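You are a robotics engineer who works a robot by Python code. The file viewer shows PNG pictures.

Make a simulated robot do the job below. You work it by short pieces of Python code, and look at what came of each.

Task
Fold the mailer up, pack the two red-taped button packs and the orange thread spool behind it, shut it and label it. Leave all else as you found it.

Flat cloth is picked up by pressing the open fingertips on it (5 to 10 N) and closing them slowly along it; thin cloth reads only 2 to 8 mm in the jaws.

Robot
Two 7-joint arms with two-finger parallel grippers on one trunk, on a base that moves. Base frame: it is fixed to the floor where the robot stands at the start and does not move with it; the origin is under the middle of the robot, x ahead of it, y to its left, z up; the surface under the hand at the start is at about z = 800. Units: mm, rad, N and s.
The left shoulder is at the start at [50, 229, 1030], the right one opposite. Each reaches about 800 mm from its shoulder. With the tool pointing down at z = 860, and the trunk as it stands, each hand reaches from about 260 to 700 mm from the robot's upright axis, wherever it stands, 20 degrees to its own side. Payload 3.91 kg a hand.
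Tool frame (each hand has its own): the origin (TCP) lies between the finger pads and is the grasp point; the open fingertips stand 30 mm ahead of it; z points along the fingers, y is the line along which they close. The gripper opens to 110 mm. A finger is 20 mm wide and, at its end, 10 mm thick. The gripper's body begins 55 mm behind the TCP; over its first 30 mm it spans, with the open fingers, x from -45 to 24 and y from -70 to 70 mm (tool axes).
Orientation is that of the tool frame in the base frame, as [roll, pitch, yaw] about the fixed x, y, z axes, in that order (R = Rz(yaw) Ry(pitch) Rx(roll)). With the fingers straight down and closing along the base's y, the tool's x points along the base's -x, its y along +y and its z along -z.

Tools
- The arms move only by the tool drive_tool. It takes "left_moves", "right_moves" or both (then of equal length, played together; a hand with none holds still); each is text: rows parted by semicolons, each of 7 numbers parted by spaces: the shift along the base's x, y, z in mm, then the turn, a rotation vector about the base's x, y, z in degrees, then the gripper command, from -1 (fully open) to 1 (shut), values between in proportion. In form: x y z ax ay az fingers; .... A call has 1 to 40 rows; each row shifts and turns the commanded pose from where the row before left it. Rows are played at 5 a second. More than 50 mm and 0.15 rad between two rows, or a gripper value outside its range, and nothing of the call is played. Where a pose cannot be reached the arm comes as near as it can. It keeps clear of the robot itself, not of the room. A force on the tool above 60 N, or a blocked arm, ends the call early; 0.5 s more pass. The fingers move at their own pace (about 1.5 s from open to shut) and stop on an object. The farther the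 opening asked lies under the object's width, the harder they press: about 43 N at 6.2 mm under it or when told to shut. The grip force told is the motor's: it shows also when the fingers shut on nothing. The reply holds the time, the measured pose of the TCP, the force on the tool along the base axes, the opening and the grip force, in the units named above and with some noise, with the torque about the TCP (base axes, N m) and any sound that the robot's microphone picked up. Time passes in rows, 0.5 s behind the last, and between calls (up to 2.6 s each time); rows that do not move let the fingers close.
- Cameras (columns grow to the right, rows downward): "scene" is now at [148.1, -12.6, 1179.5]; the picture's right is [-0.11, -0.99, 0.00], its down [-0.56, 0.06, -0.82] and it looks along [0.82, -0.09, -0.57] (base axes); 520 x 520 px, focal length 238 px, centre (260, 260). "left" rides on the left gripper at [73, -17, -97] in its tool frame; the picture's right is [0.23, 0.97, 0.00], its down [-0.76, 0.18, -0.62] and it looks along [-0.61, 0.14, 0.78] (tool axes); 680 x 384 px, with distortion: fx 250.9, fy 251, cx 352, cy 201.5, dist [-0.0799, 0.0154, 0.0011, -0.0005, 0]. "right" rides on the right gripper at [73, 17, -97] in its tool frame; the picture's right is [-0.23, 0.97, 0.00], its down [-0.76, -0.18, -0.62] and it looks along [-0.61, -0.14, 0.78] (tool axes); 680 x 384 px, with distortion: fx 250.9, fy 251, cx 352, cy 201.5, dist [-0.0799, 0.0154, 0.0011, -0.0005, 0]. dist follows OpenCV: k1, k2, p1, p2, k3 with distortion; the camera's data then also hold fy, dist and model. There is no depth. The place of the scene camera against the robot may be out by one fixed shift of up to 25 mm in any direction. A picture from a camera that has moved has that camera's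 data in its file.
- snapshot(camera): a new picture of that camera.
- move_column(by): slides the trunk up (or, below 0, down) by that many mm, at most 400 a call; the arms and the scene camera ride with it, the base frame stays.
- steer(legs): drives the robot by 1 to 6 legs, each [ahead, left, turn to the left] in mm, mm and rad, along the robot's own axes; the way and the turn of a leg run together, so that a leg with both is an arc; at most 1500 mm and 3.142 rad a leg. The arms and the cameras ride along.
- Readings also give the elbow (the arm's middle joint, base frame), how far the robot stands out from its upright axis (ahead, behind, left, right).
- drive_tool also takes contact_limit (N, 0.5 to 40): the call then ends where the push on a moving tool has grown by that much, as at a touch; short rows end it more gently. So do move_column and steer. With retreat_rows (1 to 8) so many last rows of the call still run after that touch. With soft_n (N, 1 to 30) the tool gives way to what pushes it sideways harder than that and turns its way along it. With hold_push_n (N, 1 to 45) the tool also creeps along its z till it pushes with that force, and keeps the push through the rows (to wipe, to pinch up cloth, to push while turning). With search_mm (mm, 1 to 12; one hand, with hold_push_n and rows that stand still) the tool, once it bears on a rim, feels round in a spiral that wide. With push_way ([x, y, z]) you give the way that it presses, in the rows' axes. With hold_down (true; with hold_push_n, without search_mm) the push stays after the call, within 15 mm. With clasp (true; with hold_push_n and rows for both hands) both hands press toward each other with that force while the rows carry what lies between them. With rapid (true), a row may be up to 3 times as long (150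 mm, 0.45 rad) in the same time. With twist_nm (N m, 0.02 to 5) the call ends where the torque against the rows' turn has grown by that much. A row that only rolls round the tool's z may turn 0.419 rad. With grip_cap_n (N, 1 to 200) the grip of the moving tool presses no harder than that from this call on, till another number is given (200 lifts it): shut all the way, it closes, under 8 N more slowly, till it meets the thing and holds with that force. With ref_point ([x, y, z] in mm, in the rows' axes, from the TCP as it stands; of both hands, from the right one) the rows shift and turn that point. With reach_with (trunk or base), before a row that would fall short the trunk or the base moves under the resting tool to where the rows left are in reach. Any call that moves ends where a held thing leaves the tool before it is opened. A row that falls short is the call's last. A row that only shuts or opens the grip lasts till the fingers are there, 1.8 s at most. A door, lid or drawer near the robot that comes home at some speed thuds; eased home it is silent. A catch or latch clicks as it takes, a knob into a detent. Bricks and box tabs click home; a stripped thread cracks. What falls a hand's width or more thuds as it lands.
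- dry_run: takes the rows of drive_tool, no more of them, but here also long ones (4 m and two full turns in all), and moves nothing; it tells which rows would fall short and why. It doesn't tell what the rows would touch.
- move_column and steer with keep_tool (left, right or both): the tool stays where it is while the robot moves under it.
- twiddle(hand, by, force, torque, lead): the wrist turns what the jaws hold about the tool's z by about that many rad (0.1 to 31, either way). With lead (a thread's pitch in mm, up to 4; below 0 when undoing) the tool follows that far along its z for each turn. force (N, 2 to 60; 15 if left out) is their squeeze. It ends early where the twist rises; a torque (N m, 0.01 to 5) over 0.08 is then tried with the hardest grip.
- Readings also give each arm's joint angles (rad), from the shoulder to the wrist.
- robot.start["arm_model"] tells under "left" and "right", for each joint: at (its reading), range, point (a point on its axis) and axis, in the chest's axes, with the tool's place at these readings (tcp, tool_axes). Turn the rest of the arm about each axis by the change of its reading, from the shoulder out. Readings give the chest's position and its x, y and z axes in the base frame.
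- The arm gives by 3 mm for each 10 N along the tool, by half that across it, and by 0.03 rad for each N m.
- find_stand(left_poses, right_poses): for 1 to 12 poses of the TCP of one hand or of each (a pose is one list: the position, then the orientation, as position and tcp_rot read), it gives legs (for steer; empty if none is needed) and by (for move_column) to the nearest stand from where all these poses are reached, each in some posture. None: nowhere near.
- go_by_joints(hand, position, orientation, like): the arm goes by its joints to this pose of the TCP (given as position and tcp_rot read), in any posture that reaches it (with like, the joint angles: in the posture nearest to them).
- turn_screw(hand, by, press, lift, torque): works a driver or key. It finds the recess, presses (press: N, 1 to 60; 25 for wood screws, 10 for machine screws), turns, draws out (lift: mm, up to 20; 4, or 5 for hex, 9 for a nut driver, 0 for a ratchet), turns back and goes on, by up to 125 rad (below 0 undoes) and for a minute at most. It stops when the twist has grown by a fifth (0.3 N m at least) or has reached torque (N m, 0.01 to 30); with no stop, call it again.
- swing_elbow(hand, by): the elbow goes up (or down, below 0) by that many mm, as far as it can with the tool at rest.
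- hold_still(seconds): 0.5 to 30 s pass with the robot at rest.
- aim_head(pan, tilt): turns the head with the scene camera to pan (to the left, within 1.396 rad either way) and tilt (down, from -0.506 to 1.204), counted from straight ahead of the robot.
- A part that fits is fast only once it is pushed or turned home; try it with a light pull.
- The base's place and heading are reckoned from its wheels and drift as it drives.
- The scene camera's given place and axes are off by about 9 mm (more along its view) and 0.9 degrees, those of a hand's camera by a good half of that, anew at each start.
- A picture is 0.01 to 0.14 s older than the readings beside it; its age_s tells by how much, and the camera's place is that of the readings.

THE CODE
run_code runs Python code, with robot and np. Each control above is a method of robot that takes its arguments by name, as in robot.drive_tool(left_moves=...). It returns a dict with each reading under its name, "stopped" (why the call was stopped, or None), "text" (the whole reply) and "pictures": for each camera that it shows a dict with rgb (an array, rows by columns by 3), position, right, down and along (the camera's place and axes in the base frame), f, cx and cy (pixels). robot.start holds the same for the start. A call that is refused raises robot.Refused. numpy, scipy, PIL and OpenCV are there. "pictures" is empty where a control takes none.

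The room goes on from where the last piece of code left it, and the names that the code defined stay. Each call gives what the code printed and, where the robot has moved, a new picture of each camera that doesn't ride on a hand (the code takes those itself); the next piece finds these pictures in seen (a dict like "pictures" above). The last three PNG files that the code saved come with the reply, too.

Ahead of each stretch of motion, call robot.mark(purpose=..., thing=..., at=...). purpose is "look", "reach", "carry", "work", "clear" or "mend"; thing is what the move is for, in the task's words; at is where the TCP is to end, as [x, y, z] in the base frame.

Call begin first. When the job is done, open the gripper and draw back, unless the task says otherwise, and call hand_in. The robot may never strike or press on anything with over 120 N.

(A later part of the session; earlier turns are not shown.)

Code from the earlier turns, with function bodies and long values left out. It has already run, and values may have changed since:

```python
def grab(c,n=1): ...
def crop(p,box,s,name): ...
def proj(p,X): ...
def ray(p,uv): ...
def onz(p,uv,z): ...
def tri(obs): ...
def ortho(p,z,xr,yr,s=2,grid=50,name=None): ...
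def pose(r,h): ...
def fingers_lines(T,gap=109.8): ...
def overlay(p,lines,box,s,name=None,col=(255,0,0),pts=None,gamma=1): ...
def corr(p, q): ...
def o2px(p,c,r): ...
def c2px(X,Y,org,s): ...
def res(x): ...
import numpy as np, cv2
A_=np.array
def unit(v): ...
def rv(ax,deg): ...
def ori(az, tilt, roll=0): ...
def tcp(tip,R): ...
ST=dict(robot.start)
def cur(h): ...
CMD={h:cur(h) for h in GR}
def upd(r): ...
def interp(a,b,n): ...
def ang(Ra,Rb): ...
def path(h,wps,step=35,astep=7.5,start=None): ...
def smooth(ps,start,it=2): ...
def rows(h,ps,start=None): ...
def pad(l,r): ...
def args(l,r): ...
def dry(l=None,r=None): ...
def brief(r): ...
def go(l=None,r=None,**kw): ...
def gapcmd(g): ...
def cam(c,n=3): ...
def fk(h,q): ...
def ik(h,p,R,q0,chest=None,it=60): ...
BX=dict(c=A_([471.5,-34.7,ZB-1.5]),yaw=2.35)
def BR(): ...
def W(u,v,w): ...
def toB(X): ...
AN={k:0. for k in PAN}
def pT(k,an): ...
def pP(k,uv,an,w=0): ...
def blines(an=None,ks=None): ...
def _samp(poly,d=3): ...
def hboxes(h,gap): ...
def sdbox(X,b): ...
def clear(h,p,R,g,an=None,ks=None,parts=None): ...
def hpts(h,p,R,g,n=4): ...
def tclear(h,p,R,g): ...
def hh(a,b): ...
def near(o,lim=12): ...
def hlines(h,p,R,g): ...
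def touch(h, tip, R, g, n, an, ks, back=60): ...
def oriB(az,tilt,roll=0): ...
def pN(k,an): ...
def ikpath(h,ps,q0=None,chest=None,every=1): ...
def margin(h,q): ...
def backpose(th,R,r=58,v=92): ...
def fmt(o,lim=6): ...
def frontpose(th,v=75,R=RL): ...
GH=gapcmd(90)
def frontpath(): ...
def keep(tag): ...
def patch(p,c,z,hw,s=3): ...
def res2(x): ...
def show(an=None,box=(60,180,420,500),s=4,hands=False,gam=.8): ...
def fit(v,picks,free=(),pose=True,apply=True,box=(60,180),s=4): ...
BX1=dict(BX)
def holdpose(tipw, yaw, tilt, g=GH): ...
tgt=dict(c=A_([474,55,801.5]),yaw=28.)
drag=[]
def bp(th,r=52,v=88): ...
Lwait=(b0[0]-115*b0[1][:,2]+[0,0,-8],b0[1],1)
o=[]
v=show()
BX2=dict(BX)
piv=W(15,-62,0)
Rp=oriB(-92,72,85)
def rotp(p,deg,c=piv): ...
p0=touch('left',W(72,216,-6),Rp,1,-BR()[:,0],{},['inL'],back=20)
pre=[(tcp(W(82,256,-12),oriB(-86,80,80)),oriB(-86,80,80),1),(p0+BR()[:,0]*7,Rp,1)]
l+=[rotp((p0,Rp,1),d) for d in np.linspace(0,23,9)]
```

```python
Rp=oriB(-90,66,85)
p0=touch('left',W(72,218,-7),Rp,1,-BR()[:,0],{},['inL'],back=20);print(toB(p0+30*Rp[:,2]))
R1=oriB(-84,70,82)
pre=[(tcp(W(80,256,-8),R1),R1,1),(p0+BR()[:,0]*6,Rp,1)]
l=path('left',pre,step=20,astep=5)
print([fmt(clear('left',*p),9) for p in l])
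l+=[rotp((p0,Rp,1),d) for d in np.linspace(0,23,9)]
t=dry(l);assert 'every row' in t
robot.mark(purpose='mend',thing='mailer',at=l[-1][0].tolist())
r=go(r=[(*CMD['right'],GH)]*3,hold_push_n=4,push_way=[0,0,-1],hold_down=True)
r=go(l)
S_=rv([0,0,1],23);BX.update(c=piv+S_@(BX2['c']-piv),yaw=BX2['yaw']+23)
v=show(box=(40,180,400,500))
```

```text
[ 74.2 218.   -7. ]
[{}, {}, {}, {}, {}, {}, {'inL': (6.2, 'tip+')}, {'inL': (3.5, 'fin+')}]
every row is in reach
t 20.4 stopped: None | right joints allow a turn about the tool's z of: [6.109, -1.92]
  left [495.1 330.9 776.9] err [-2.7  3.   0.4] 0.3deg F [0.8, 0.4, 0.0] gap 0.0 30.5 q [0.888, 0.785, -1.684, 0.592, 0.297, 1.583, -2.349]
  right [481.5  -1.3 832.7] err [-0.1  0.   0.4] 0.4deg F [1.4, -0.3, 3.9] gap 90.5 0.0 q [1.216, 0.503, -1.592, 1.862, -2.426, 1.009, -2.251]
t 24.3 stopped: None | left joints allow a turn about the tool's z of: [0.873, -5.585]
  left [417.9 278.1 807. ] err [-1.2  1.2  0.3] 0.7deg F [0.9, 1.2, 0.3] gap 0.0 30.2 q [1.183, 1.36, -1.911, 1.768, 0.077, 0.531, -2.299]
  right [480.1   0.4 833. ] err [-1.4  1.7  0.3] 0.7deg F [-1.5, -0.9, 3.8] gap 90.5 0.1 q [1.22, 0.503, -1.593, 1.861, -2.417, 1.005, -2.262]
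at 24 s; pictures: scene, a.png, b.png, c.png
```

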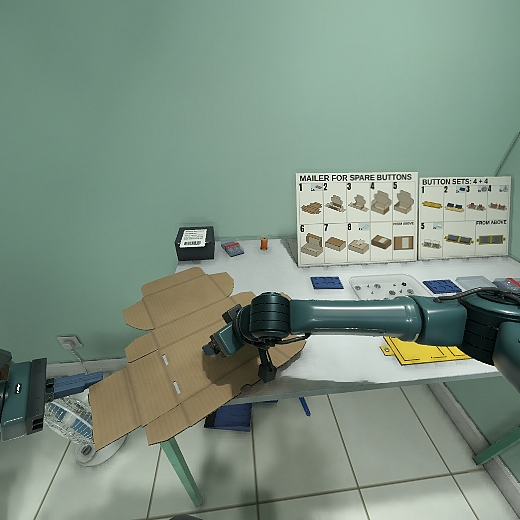

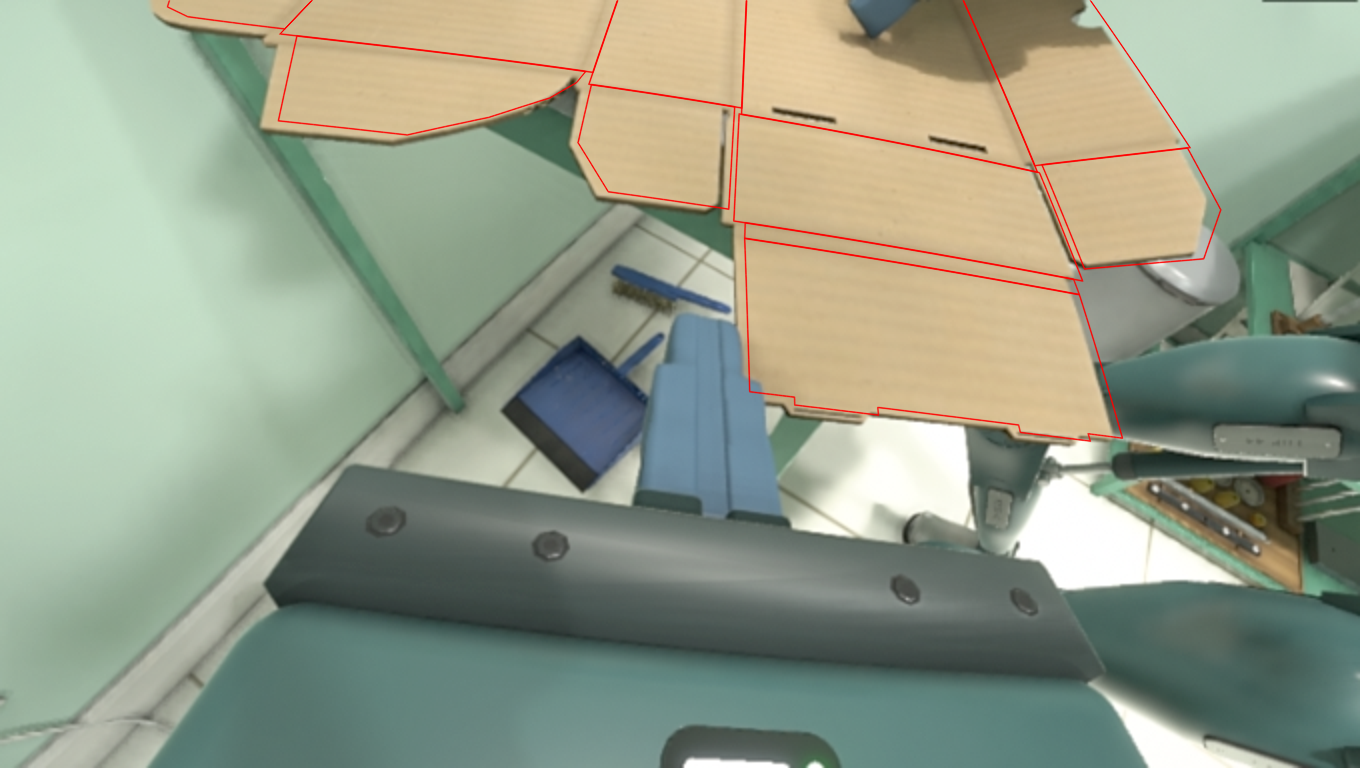

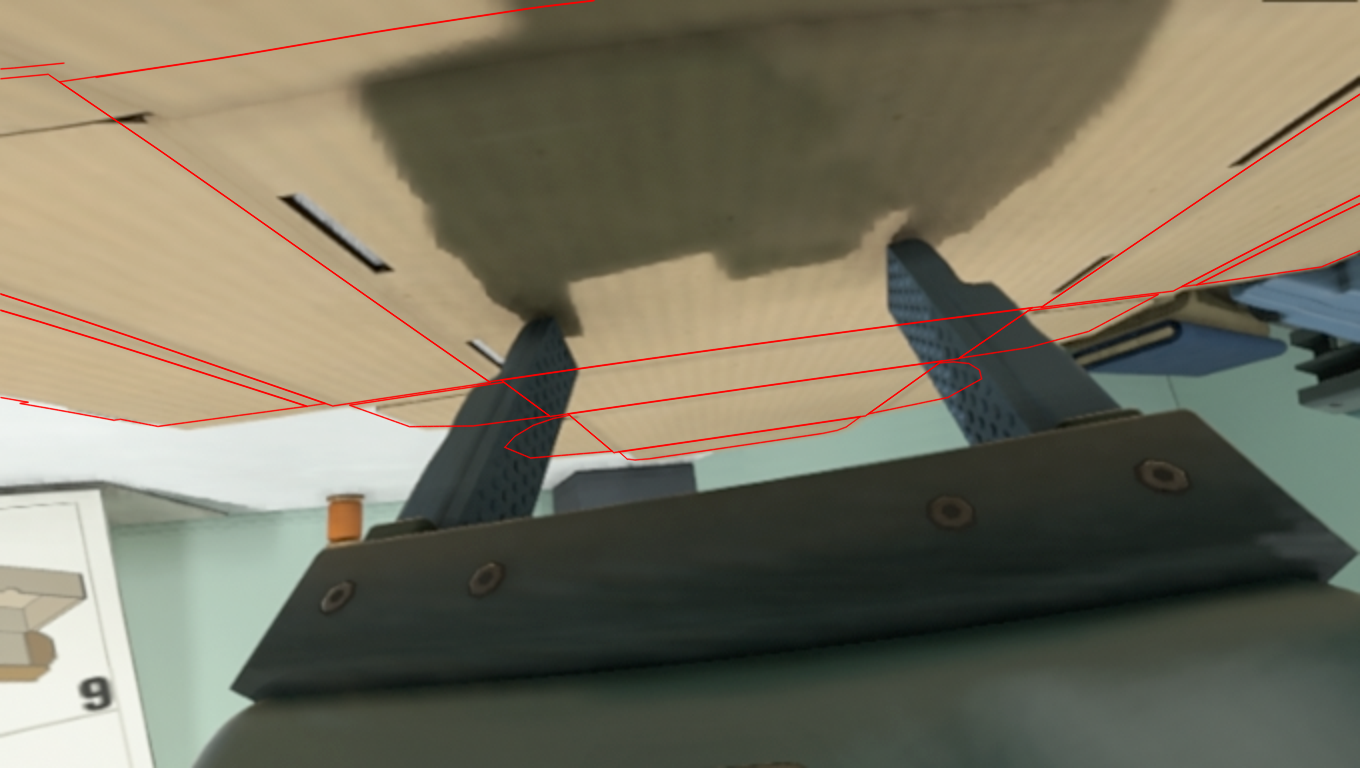

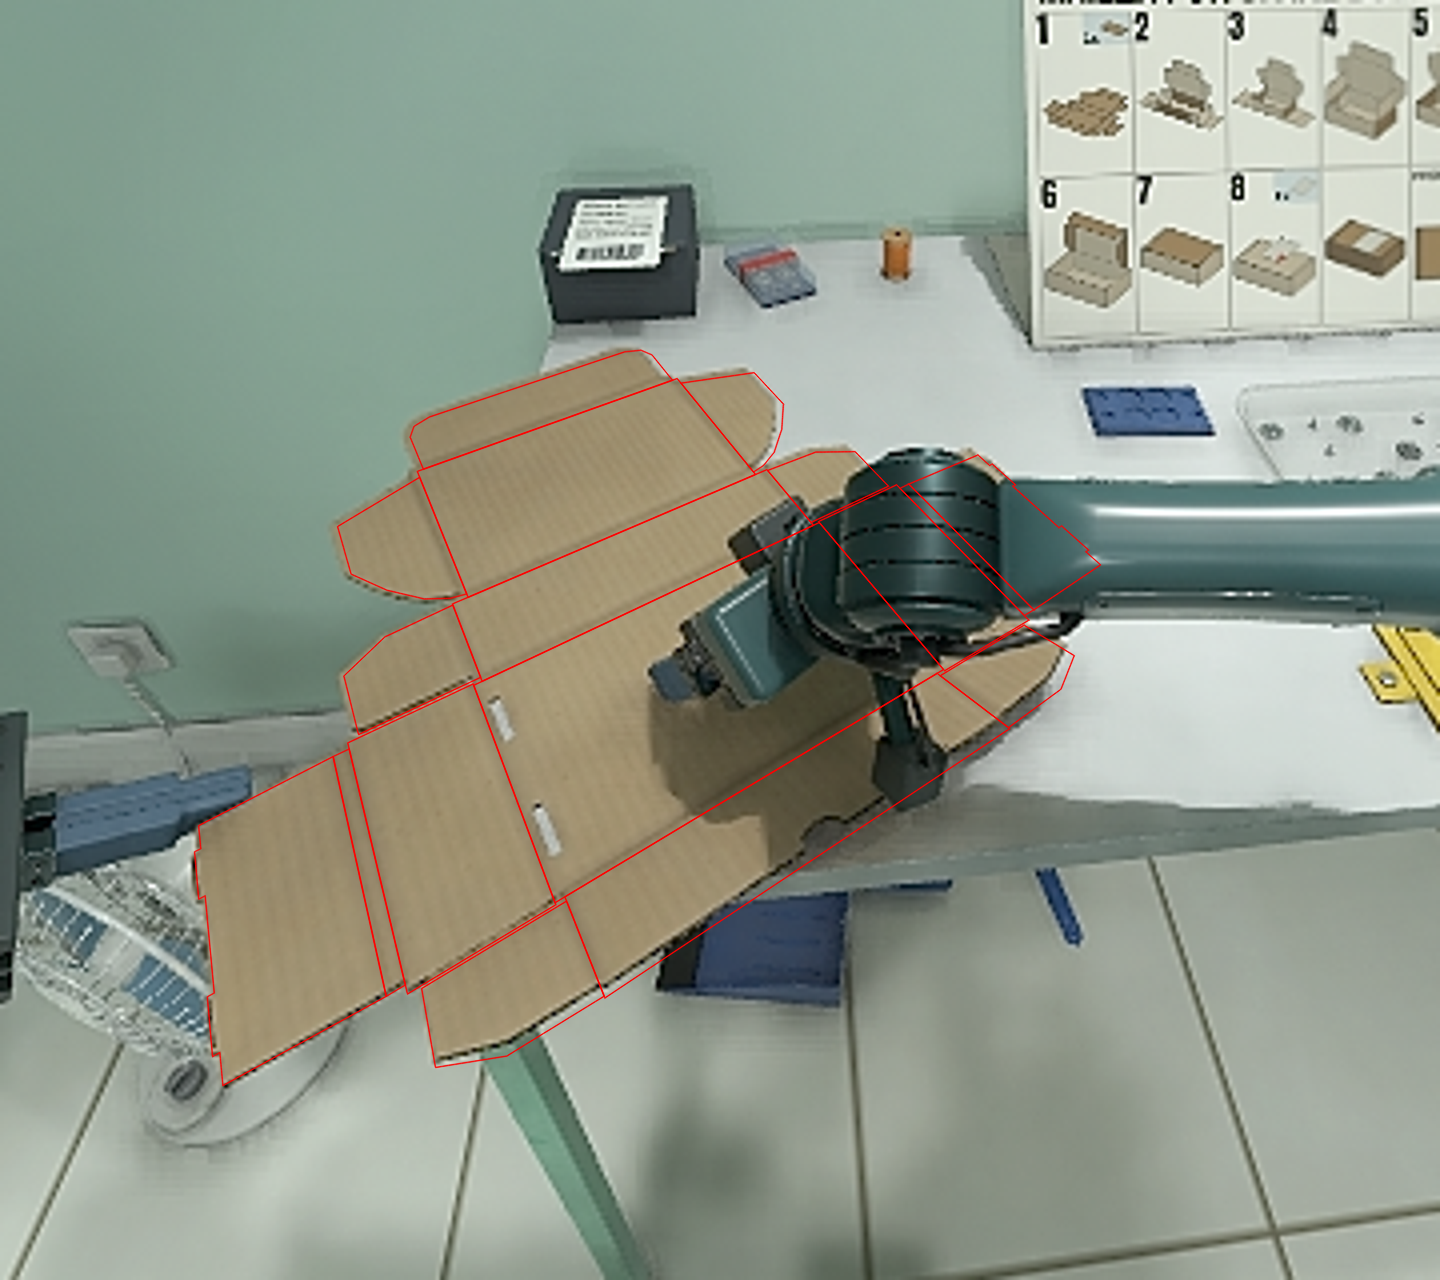

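```python
fit(v,[('R','base',(-35,-101.3),(340,236)),('L','base',(35,101.3),(804,116)),('L','base',(-35,101.3),(958,145)),('S','base',(35,101.3),(500,718)),('S','base',(-35,101.3),(546,829)),('S','inL',(-61,238.3),(223,1083)),('L','inL',(-61,238.3),(1110,435)),('S','feL',(-112,167),(435,1058)),('S','wingR',(233,-150.4),(748,370)),('L','feL',(-112,167),(1194,255)),('L','wingL',(233,150.4),(262,127)),('S','wingL',(233,150.4),(333,524))],free=['front','back'],box=(40,180))
for s_ in(1,-1): print(toB(cur('right')[0]+cur('right')[1]@[9,s_*50,30]))
BX3=dict(BX);d=A_([474,54,801.5])-BX['c'];print(d)
BX['c']=BX['c']+d
b0=bp(0);Lwait=(b0[0]-105*b0[1][:,2]+[0,0,-10],b0[1],1)
print(fmt(clear('left',*Lwait),40));BX.update(BX3)
l=path('left',[(CMD['left'][0]+BR()@[22,22,-2],None),Lwait],step=22,astep=5);l=smooth(l,CMD['left'][0],1)
print([min(x[0] for x in clear('left',*p).values()) for p in l]);t=dry(l)
```

```text
fit [474.134  29.099  28.685  20.071  -0.583] res [-0.6  3.5  0.5 -1.6  0.7 -1.3  0.3 -1.5 -0.5 -2.2 -1.5 -3.   3.   0.7 -1.1 -0.3 -0.8 -0.1  0.3  1.1  0.7 -0.4 -0.9  0.4]
[-5.712 23.197  2.385]
[ 10.865 -75.419   2.18 ]
[-0.134 24.901  0.   ]
{'beL': (34.5, 'tip+')}
[np.float64(7.5), np.float64(18.9), np.float64(29.0), np.float64(37.7), np.float64(47.5), np.float64(54.4), np.float64(55.0), np.float64(57.8)]
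every row is in reach
at 24 s; pictures: scene
```

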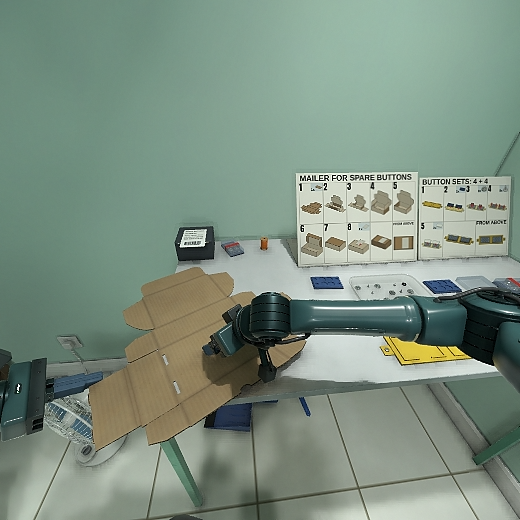

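```python
Lwait=(b0[0]-90*b0[1][:,2]+[0,0,-10],b0[1],1)
l=path('left',[(CMD['left'][0]+BR()@[22,14,-2],None),Lwait],step=22,astep=5);l=smooth(l,CMD['left'][0],1)
robot.mark(purpose='reach',thing='mailer back wall',at=Lwait[0].tolist())
r=go(l)
CMD['right']=cur('right')
dr=path('right',[(CMD['right'][0]+[0,27,0],None)],step=7)
robot.mark(purpose='work',thing='mailer',at=dr[-1][0].tolist())
r=go(r=dr,hold_push_n=10,push_way=[0,0,-1],hold_down=True)
r=go(r=[(*CMD['right'],GH)]*4,hold_push_n=30,push_way=[0,0,-1],hold_down=True)
print(ST['right_ft_torque'])
BX['c']=BX['c']+[0,25,0]
v=show(box=(40,180,400,500))
```

```text
t 26.2 stopped: None | left joints allow a turn about the tool's z of: [0.698, -5.585]
  left [501.5 302.3 773.7] err [-0.2 -0.9 -1.7] 0.6deg F [-0.6, -0.9, -0.4] gap 0.0 30.2 q [0.934, 0.794, -1.789, 0.71, 0.389, 1.482, -2.4]
  right [480.1   0.4 832.9] err [-1.4  1.7  0.2] 0.5deg F [-1.6, -0.4, 2.3] gap 90.6 0.1 q [1.223, 0.503, -1.592, 1.864, -2.414, 1.011, -2.26]
t 27.4 stopped: None | right joints allow a turn about the tool's z of: [5.934, -1.92]
  left [501.3 302.4 773.7] err [-0.4 -0.8 -1.7] 0.5deg F [0.5, 0.5, 1.2] gap 0.0 30.2 q [0.935, 0.798, -1.791, 0.716, 0.387, 1.477, -2.4]
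  right [481.4  26.6 832.4] err [ 1.3 -0.8 -0.5] 0.3deg F [0.3, -1.4, 4.1] gap 90.2 0.0 q [1.22, 0.419, -1.59, 1.815, -2.433, 1.035, -2.231]
t 28.8 stopped: None | right joints allow a turn about the tool's z of: [5.934, -1.92]
  left [500.1 302.5 773.9] err [-1.6 -0.7 -1.5] 0.4deg F [0.2, 0.1, -0.3] gap 0.0 30.4 q [0.934, 0.798, -1.789, 0.716, 0.387, 1.477, -2.403]
  right [480.9  26.9 832.6] err [-0.5  0.3  0.2] 1.1deg F [-3.5, -7.0, 31.8] gap 90.3 0.0 q [1.208, 0.424, -1.59, 1.817, -2.463, 1.019, -2.22]
[0.19, -0.06, -0.08]
at 29 s; pictures: scene, a.png, b.png, c.png
```

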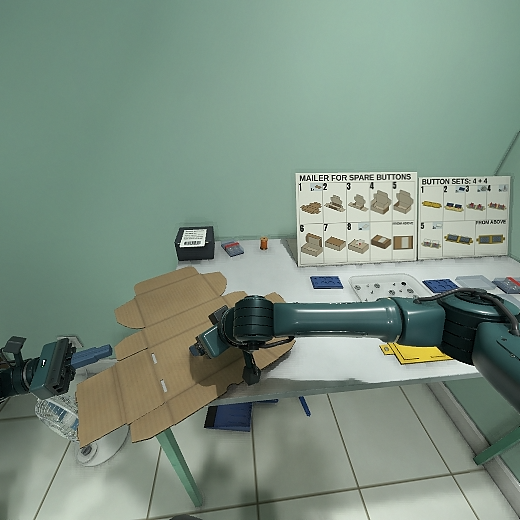

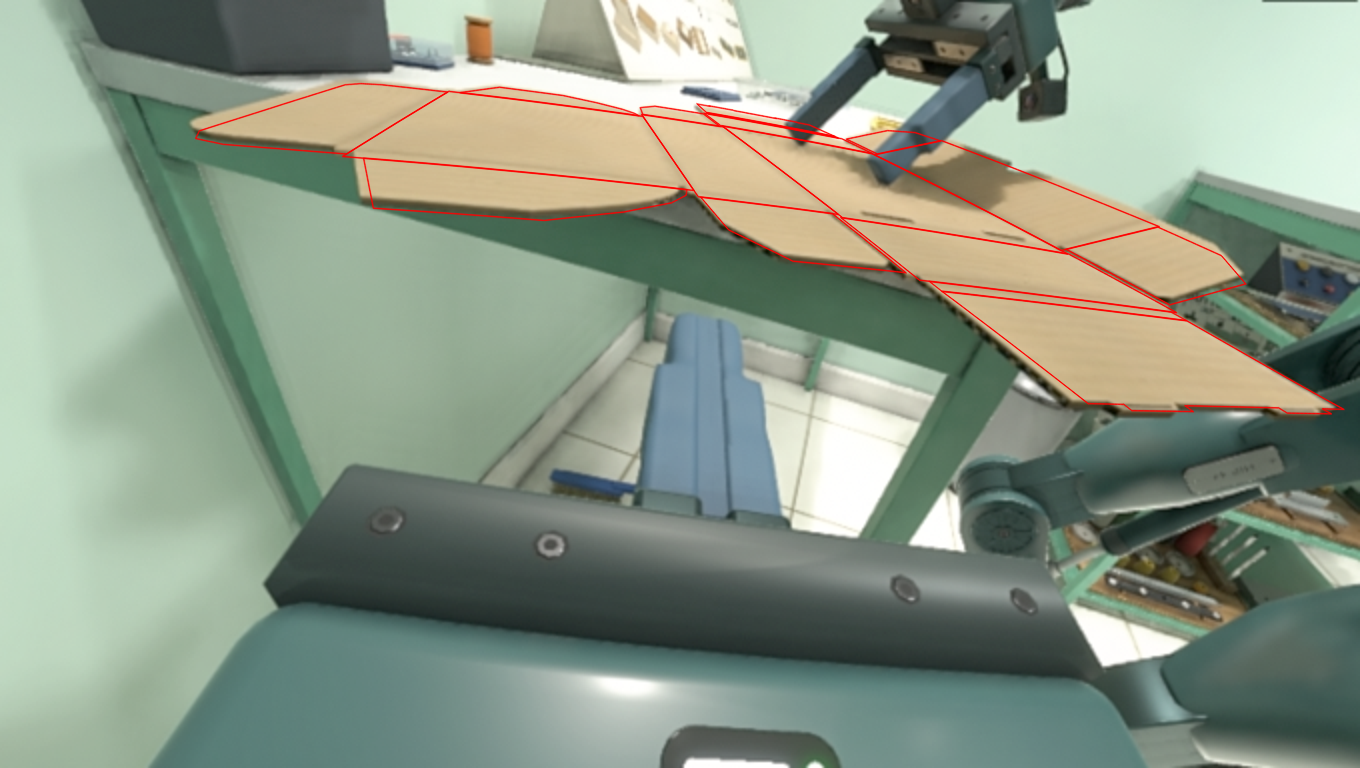

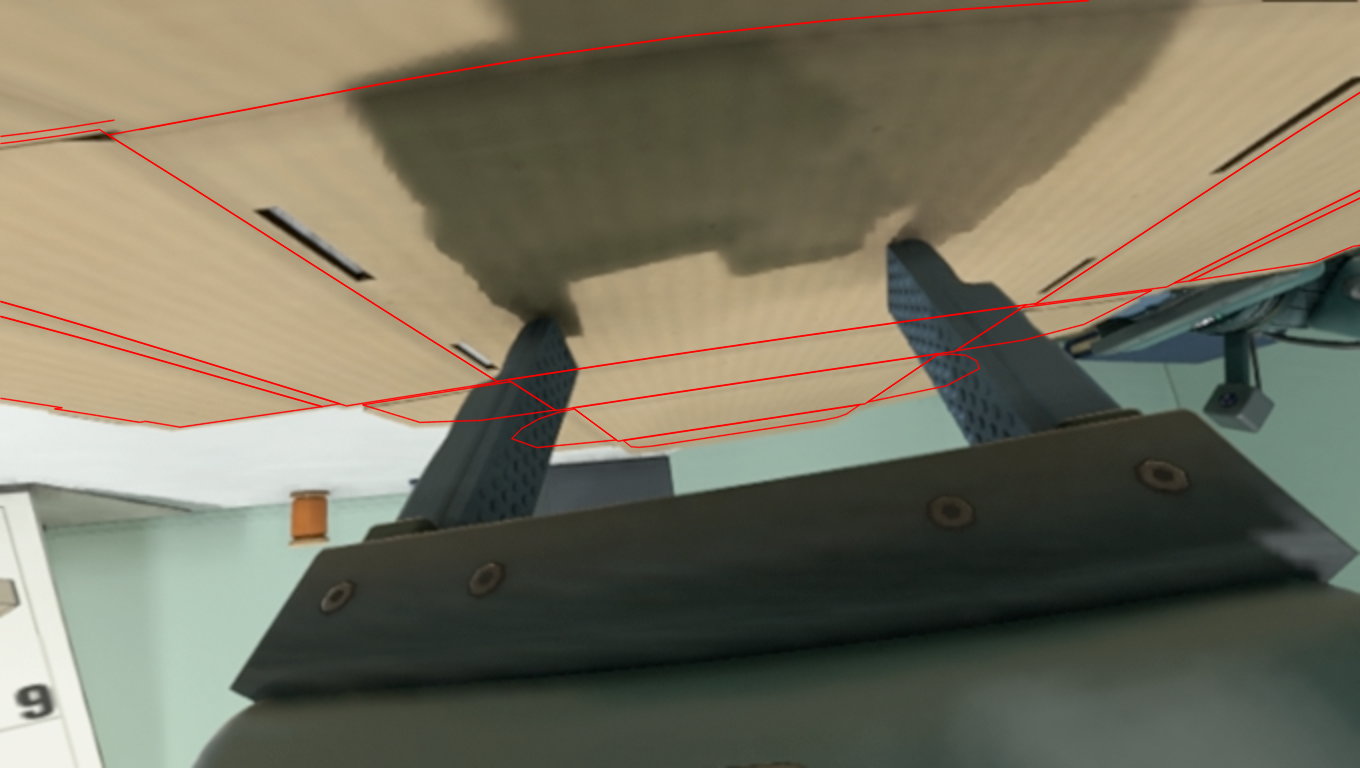

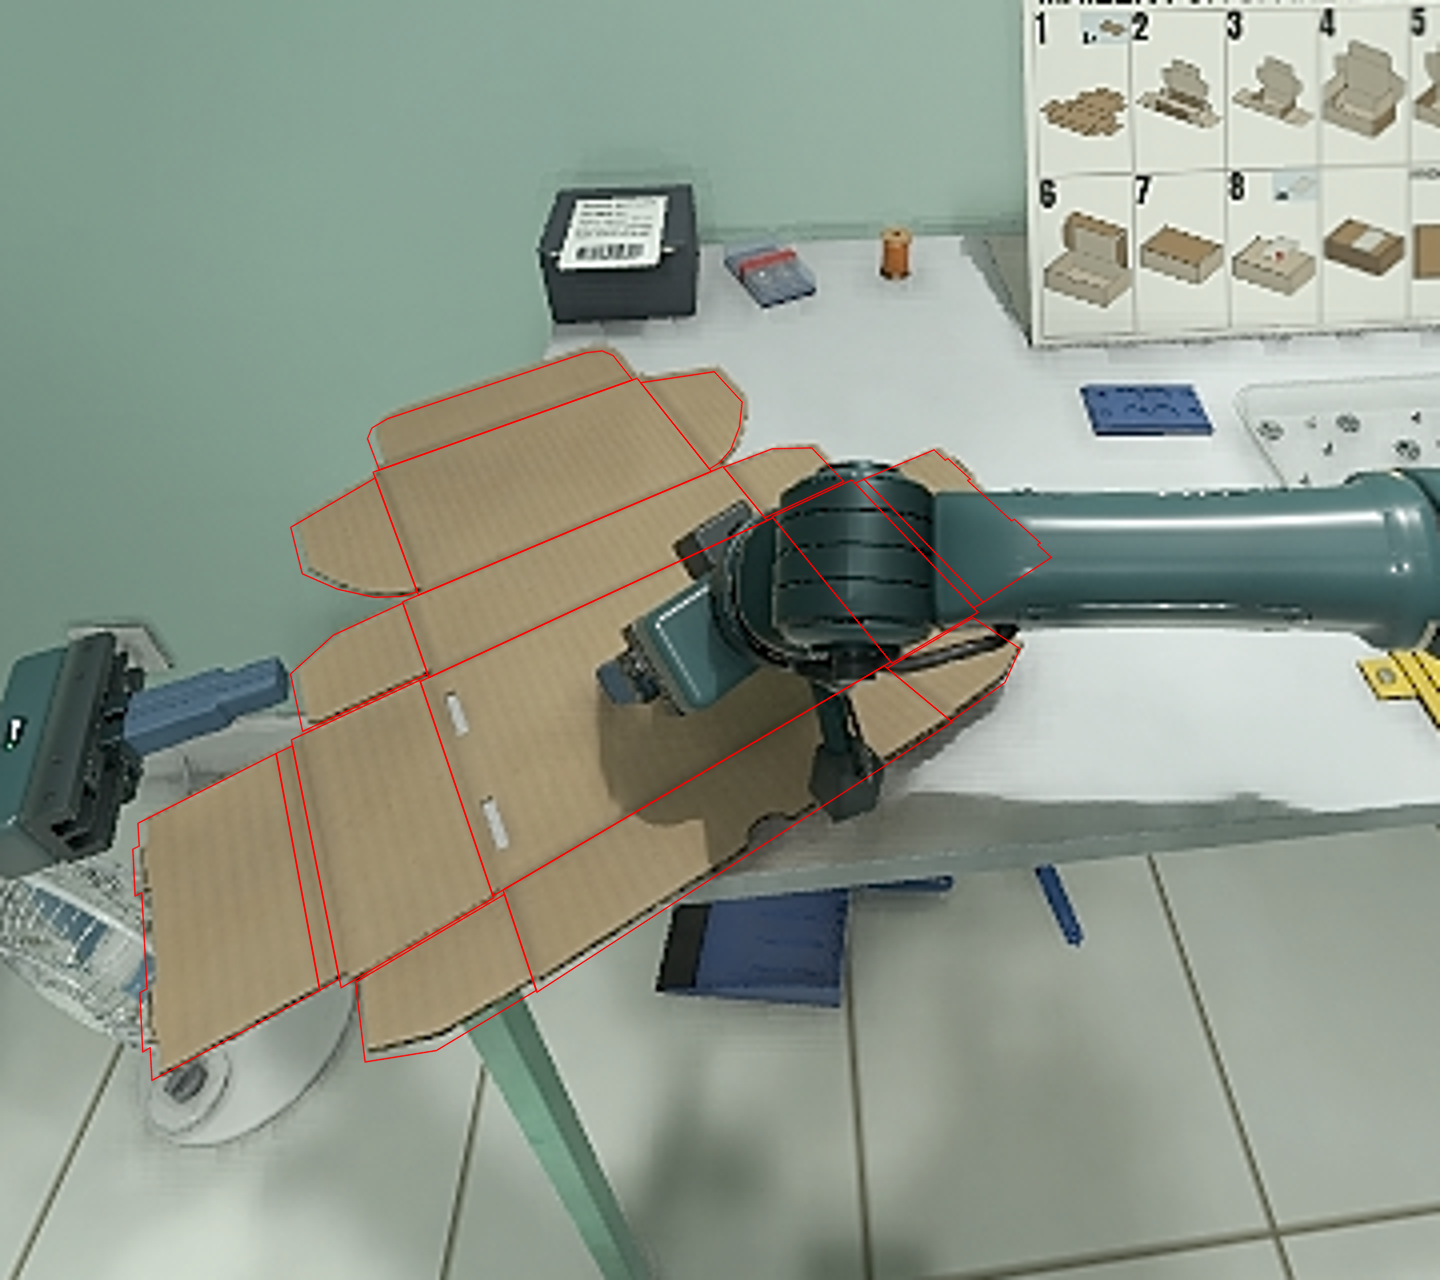

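```python
BX['c']=BX['c']+[1.8,-1.5,0];AN['back']=0;AN['front']=21.7
b0=bp(0)
l=path('left',[(b0[0]+[0,0,-6],b0[1],1,25)]+[bp(t) for t in (8,18,30,42,54,66)],step=14,astep=6)
print([tclear('left',*p) for p in l]);t=dry(l);assert 'every row' in t
robot.mark(purpose='work',thing='mailer back wall',at=l[-1][0].tolist())
r=go(l+[l[-1]]*2)
v=show({'back':66},box=(40,140,400,460))
```

```text
[np.float64(79.6), np.float64(57.6), np.float64(35.7), np.float64(13.8), np.float64(14.3), np.float64(14.7), np.float64(15.1), np.float64(15.8), np.float64(17.2), np.float64(19.7), np.float64(22.3), np.float64(25.6), np.float64(28.4), np.float64(31.6)]
every row is in reach
t 32.2 stopped: None | left joints allow a turn about the tool's z of: [0.698, -5.934]
  left [513.5 208.9 849.7] err [-2.2  2.   0.1] 0.5deg F [2.8, 0.7, -4.1] gap 0.0 30.5 q [1.25, 0.967, -1.84, 1.335, 0.108, 0.913, -2.723]
  right [481.6  27.7 831.7] err [ 0.7  0.8 -0.9] 0.4deg F [-2.3, -5.2, 30.2] gap 90.3 0.1 q [1.206, 0.421, -1.59, 1.815, -2.47, 1.021, -2.213]
at 32 s; pictures: scene, a.png, b.png, c.png
```

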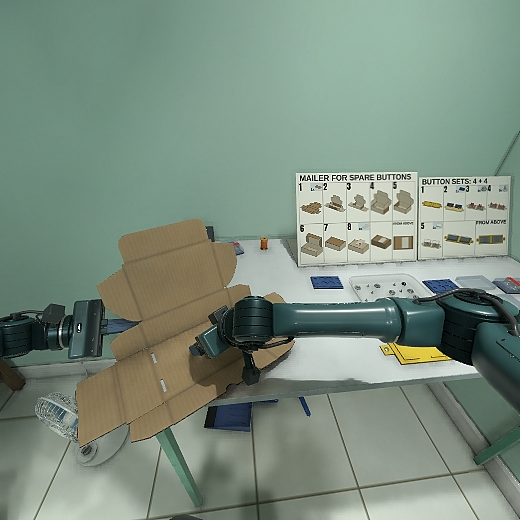

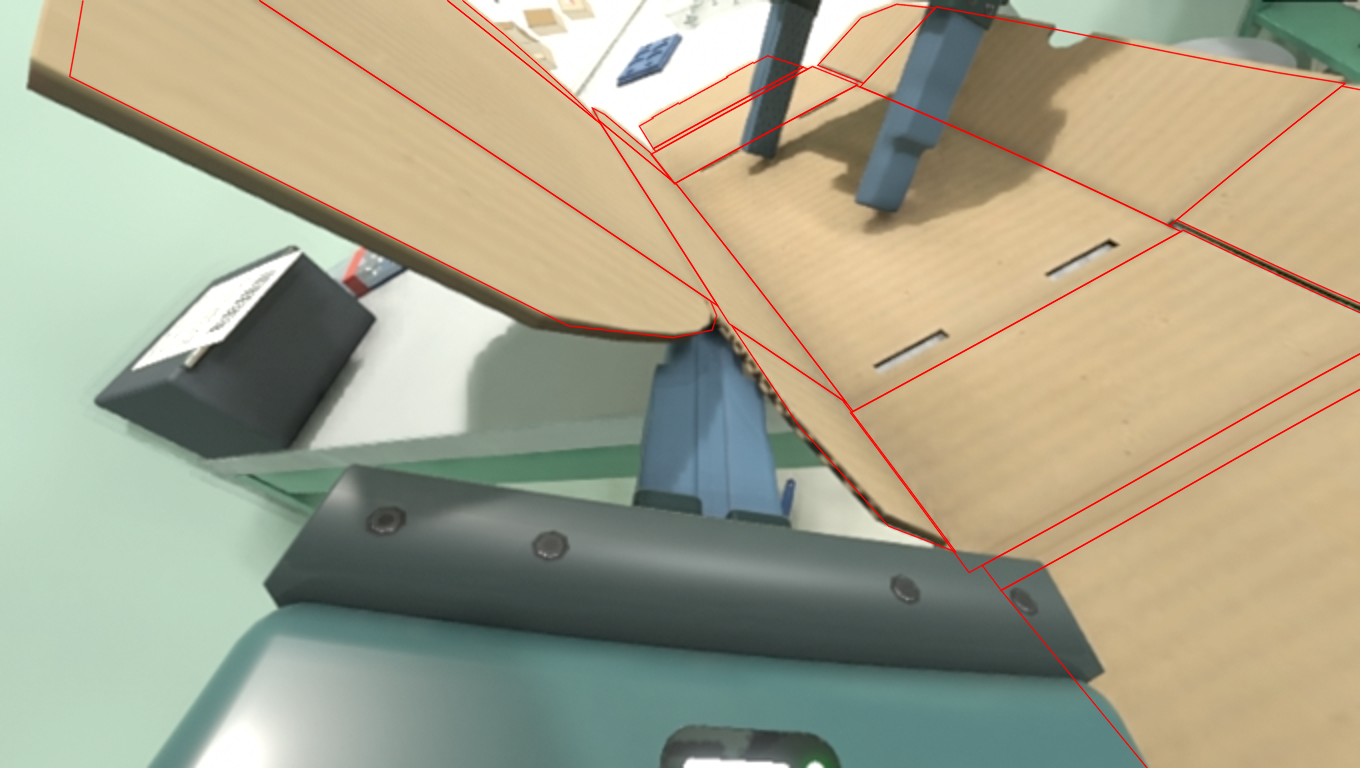

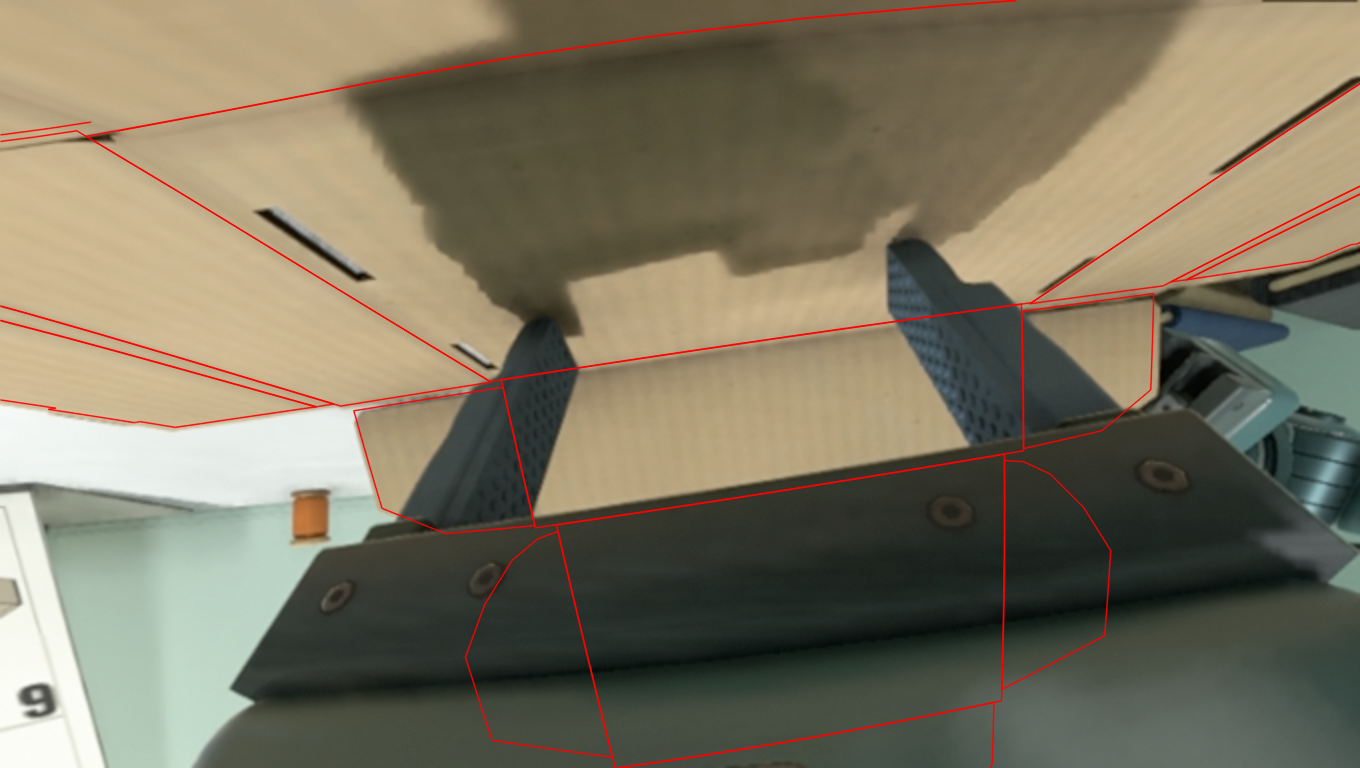

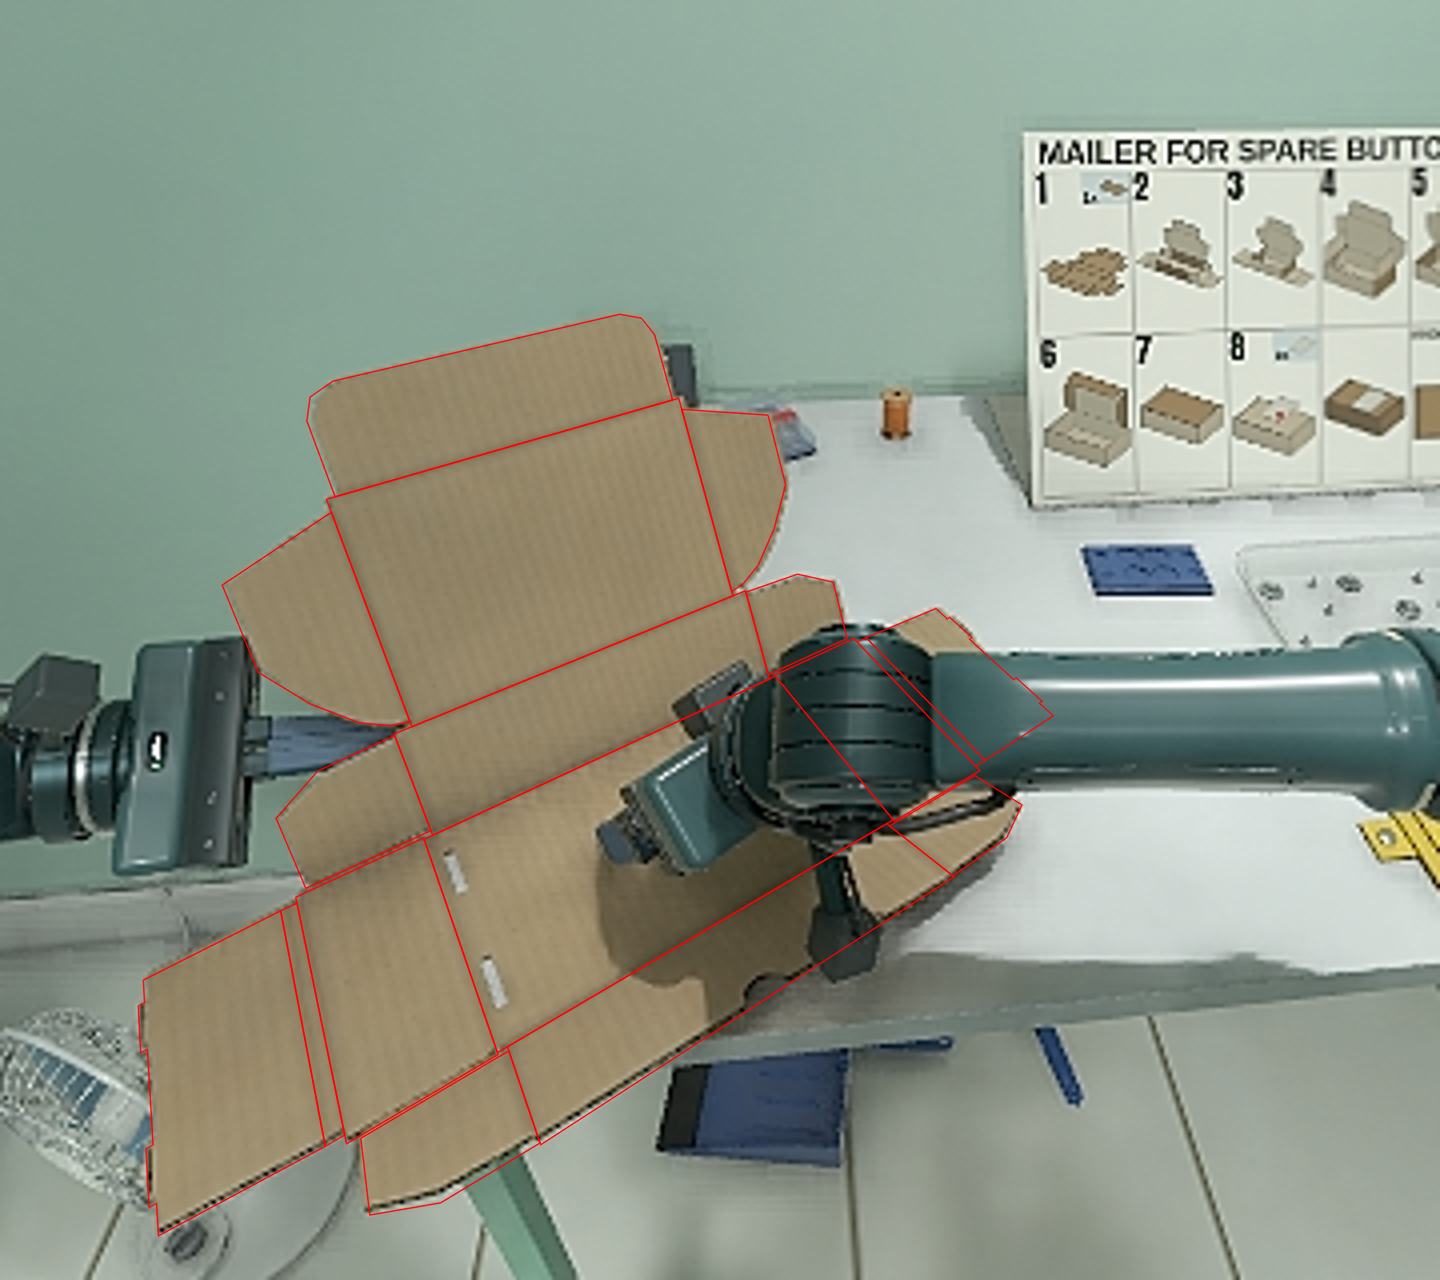

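```python
SCH=dict(th=[0,30,60,90,120,140],az=[-102,-104,-106,-104,-92,-85],tilt=[92,88,80,70,65,60],roll=[75,65,45,32,25,25])
for th in (118,122,126,130): print(th,fmt(clear('right',*cur('right'),GH,{'back':th},ks=['back','lid','tuck','wingR','wingL']),30),fmt(clear('left',*bp(th),{'back':th})))
l=path('left',[bp(t) for t in (78,90,100,110,118,124)],step=14,astep=6)
t=dry(l);assert 'every row' in t
robot.mark(purpose='work',thing='mailer back wall',at=l[-1][0].tolist())
r=go(l+[l[-1]]*2)
v=show({'back':124},box=(40,140,400,460))
```

```text
118 {'back': (26.3, 'tip-'), 'lid': (7.5, 'body'), 'tuck': (17.4, 'wr'), 'wingR': (10.9, 'body')} {'back': (0.1, 'tip+'), 'lid': (4.1, 'tip+'), 'beL': (0.3, 'fin+')}
122 {'back': (24.2, 'tip-'), 'lid': (-0.8, 'body'), 'tuck': (2.5, 'wr'), 'wingR': (5.6, 'body')} {'back': (0.1, 'tip+'), 'lid': (3.7, 'tip+'), 'beL': (0.9, 'fin+')}
126 {'back': (21.9, 'tip-'), 'lid': (-7.7, 'body'), 'tuck': (-10.8, 'wr'), 'wingR': (1.9, 'body')} {'back': (0.1, 'tip+'), 'lid': (3.5, 'tip+'), 'beL': (2.1, 'fin+'), 'wingL': (5.9, 'tip+')}
130 {'back': (17.9, 'fin-'), 'lid': (-16.0, 'body'), 'tuck': (-25.5, 'wr'), 'wingR': (0.5, 'body')} {'back': (0.1, 'tip+'), 'lid': (3.1, 'tip+'), 'beL': (3.0, 'fin+'), 'wingL': (5.3, 'tip+')}
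every row is in reach
t 34.7 stopped: None | left joints allow a turn about the tool's z of: [0.873, -6.283]
  left [462.9 179.1 867.8] err [-1.7  1.7  1.7] 0.7deg F [2.1, 3.1, -0.2] gap 0.0 29.8 q [1.356, 1.189, -1.862, 1.915, -0.38, 0.251, -2.697]
  right [481.5  27.7 831.7] err [ 0.6  0.8 -0.9] 0.4deg F [-1.5, -4.4, 29.8] gap 90.3 0.1 q [1.208, 0.422, -1.588, 1.817, -2.466, 1.023, -2.215]
at 35 s; pictures: scene, a.png, b.png, c.png
```

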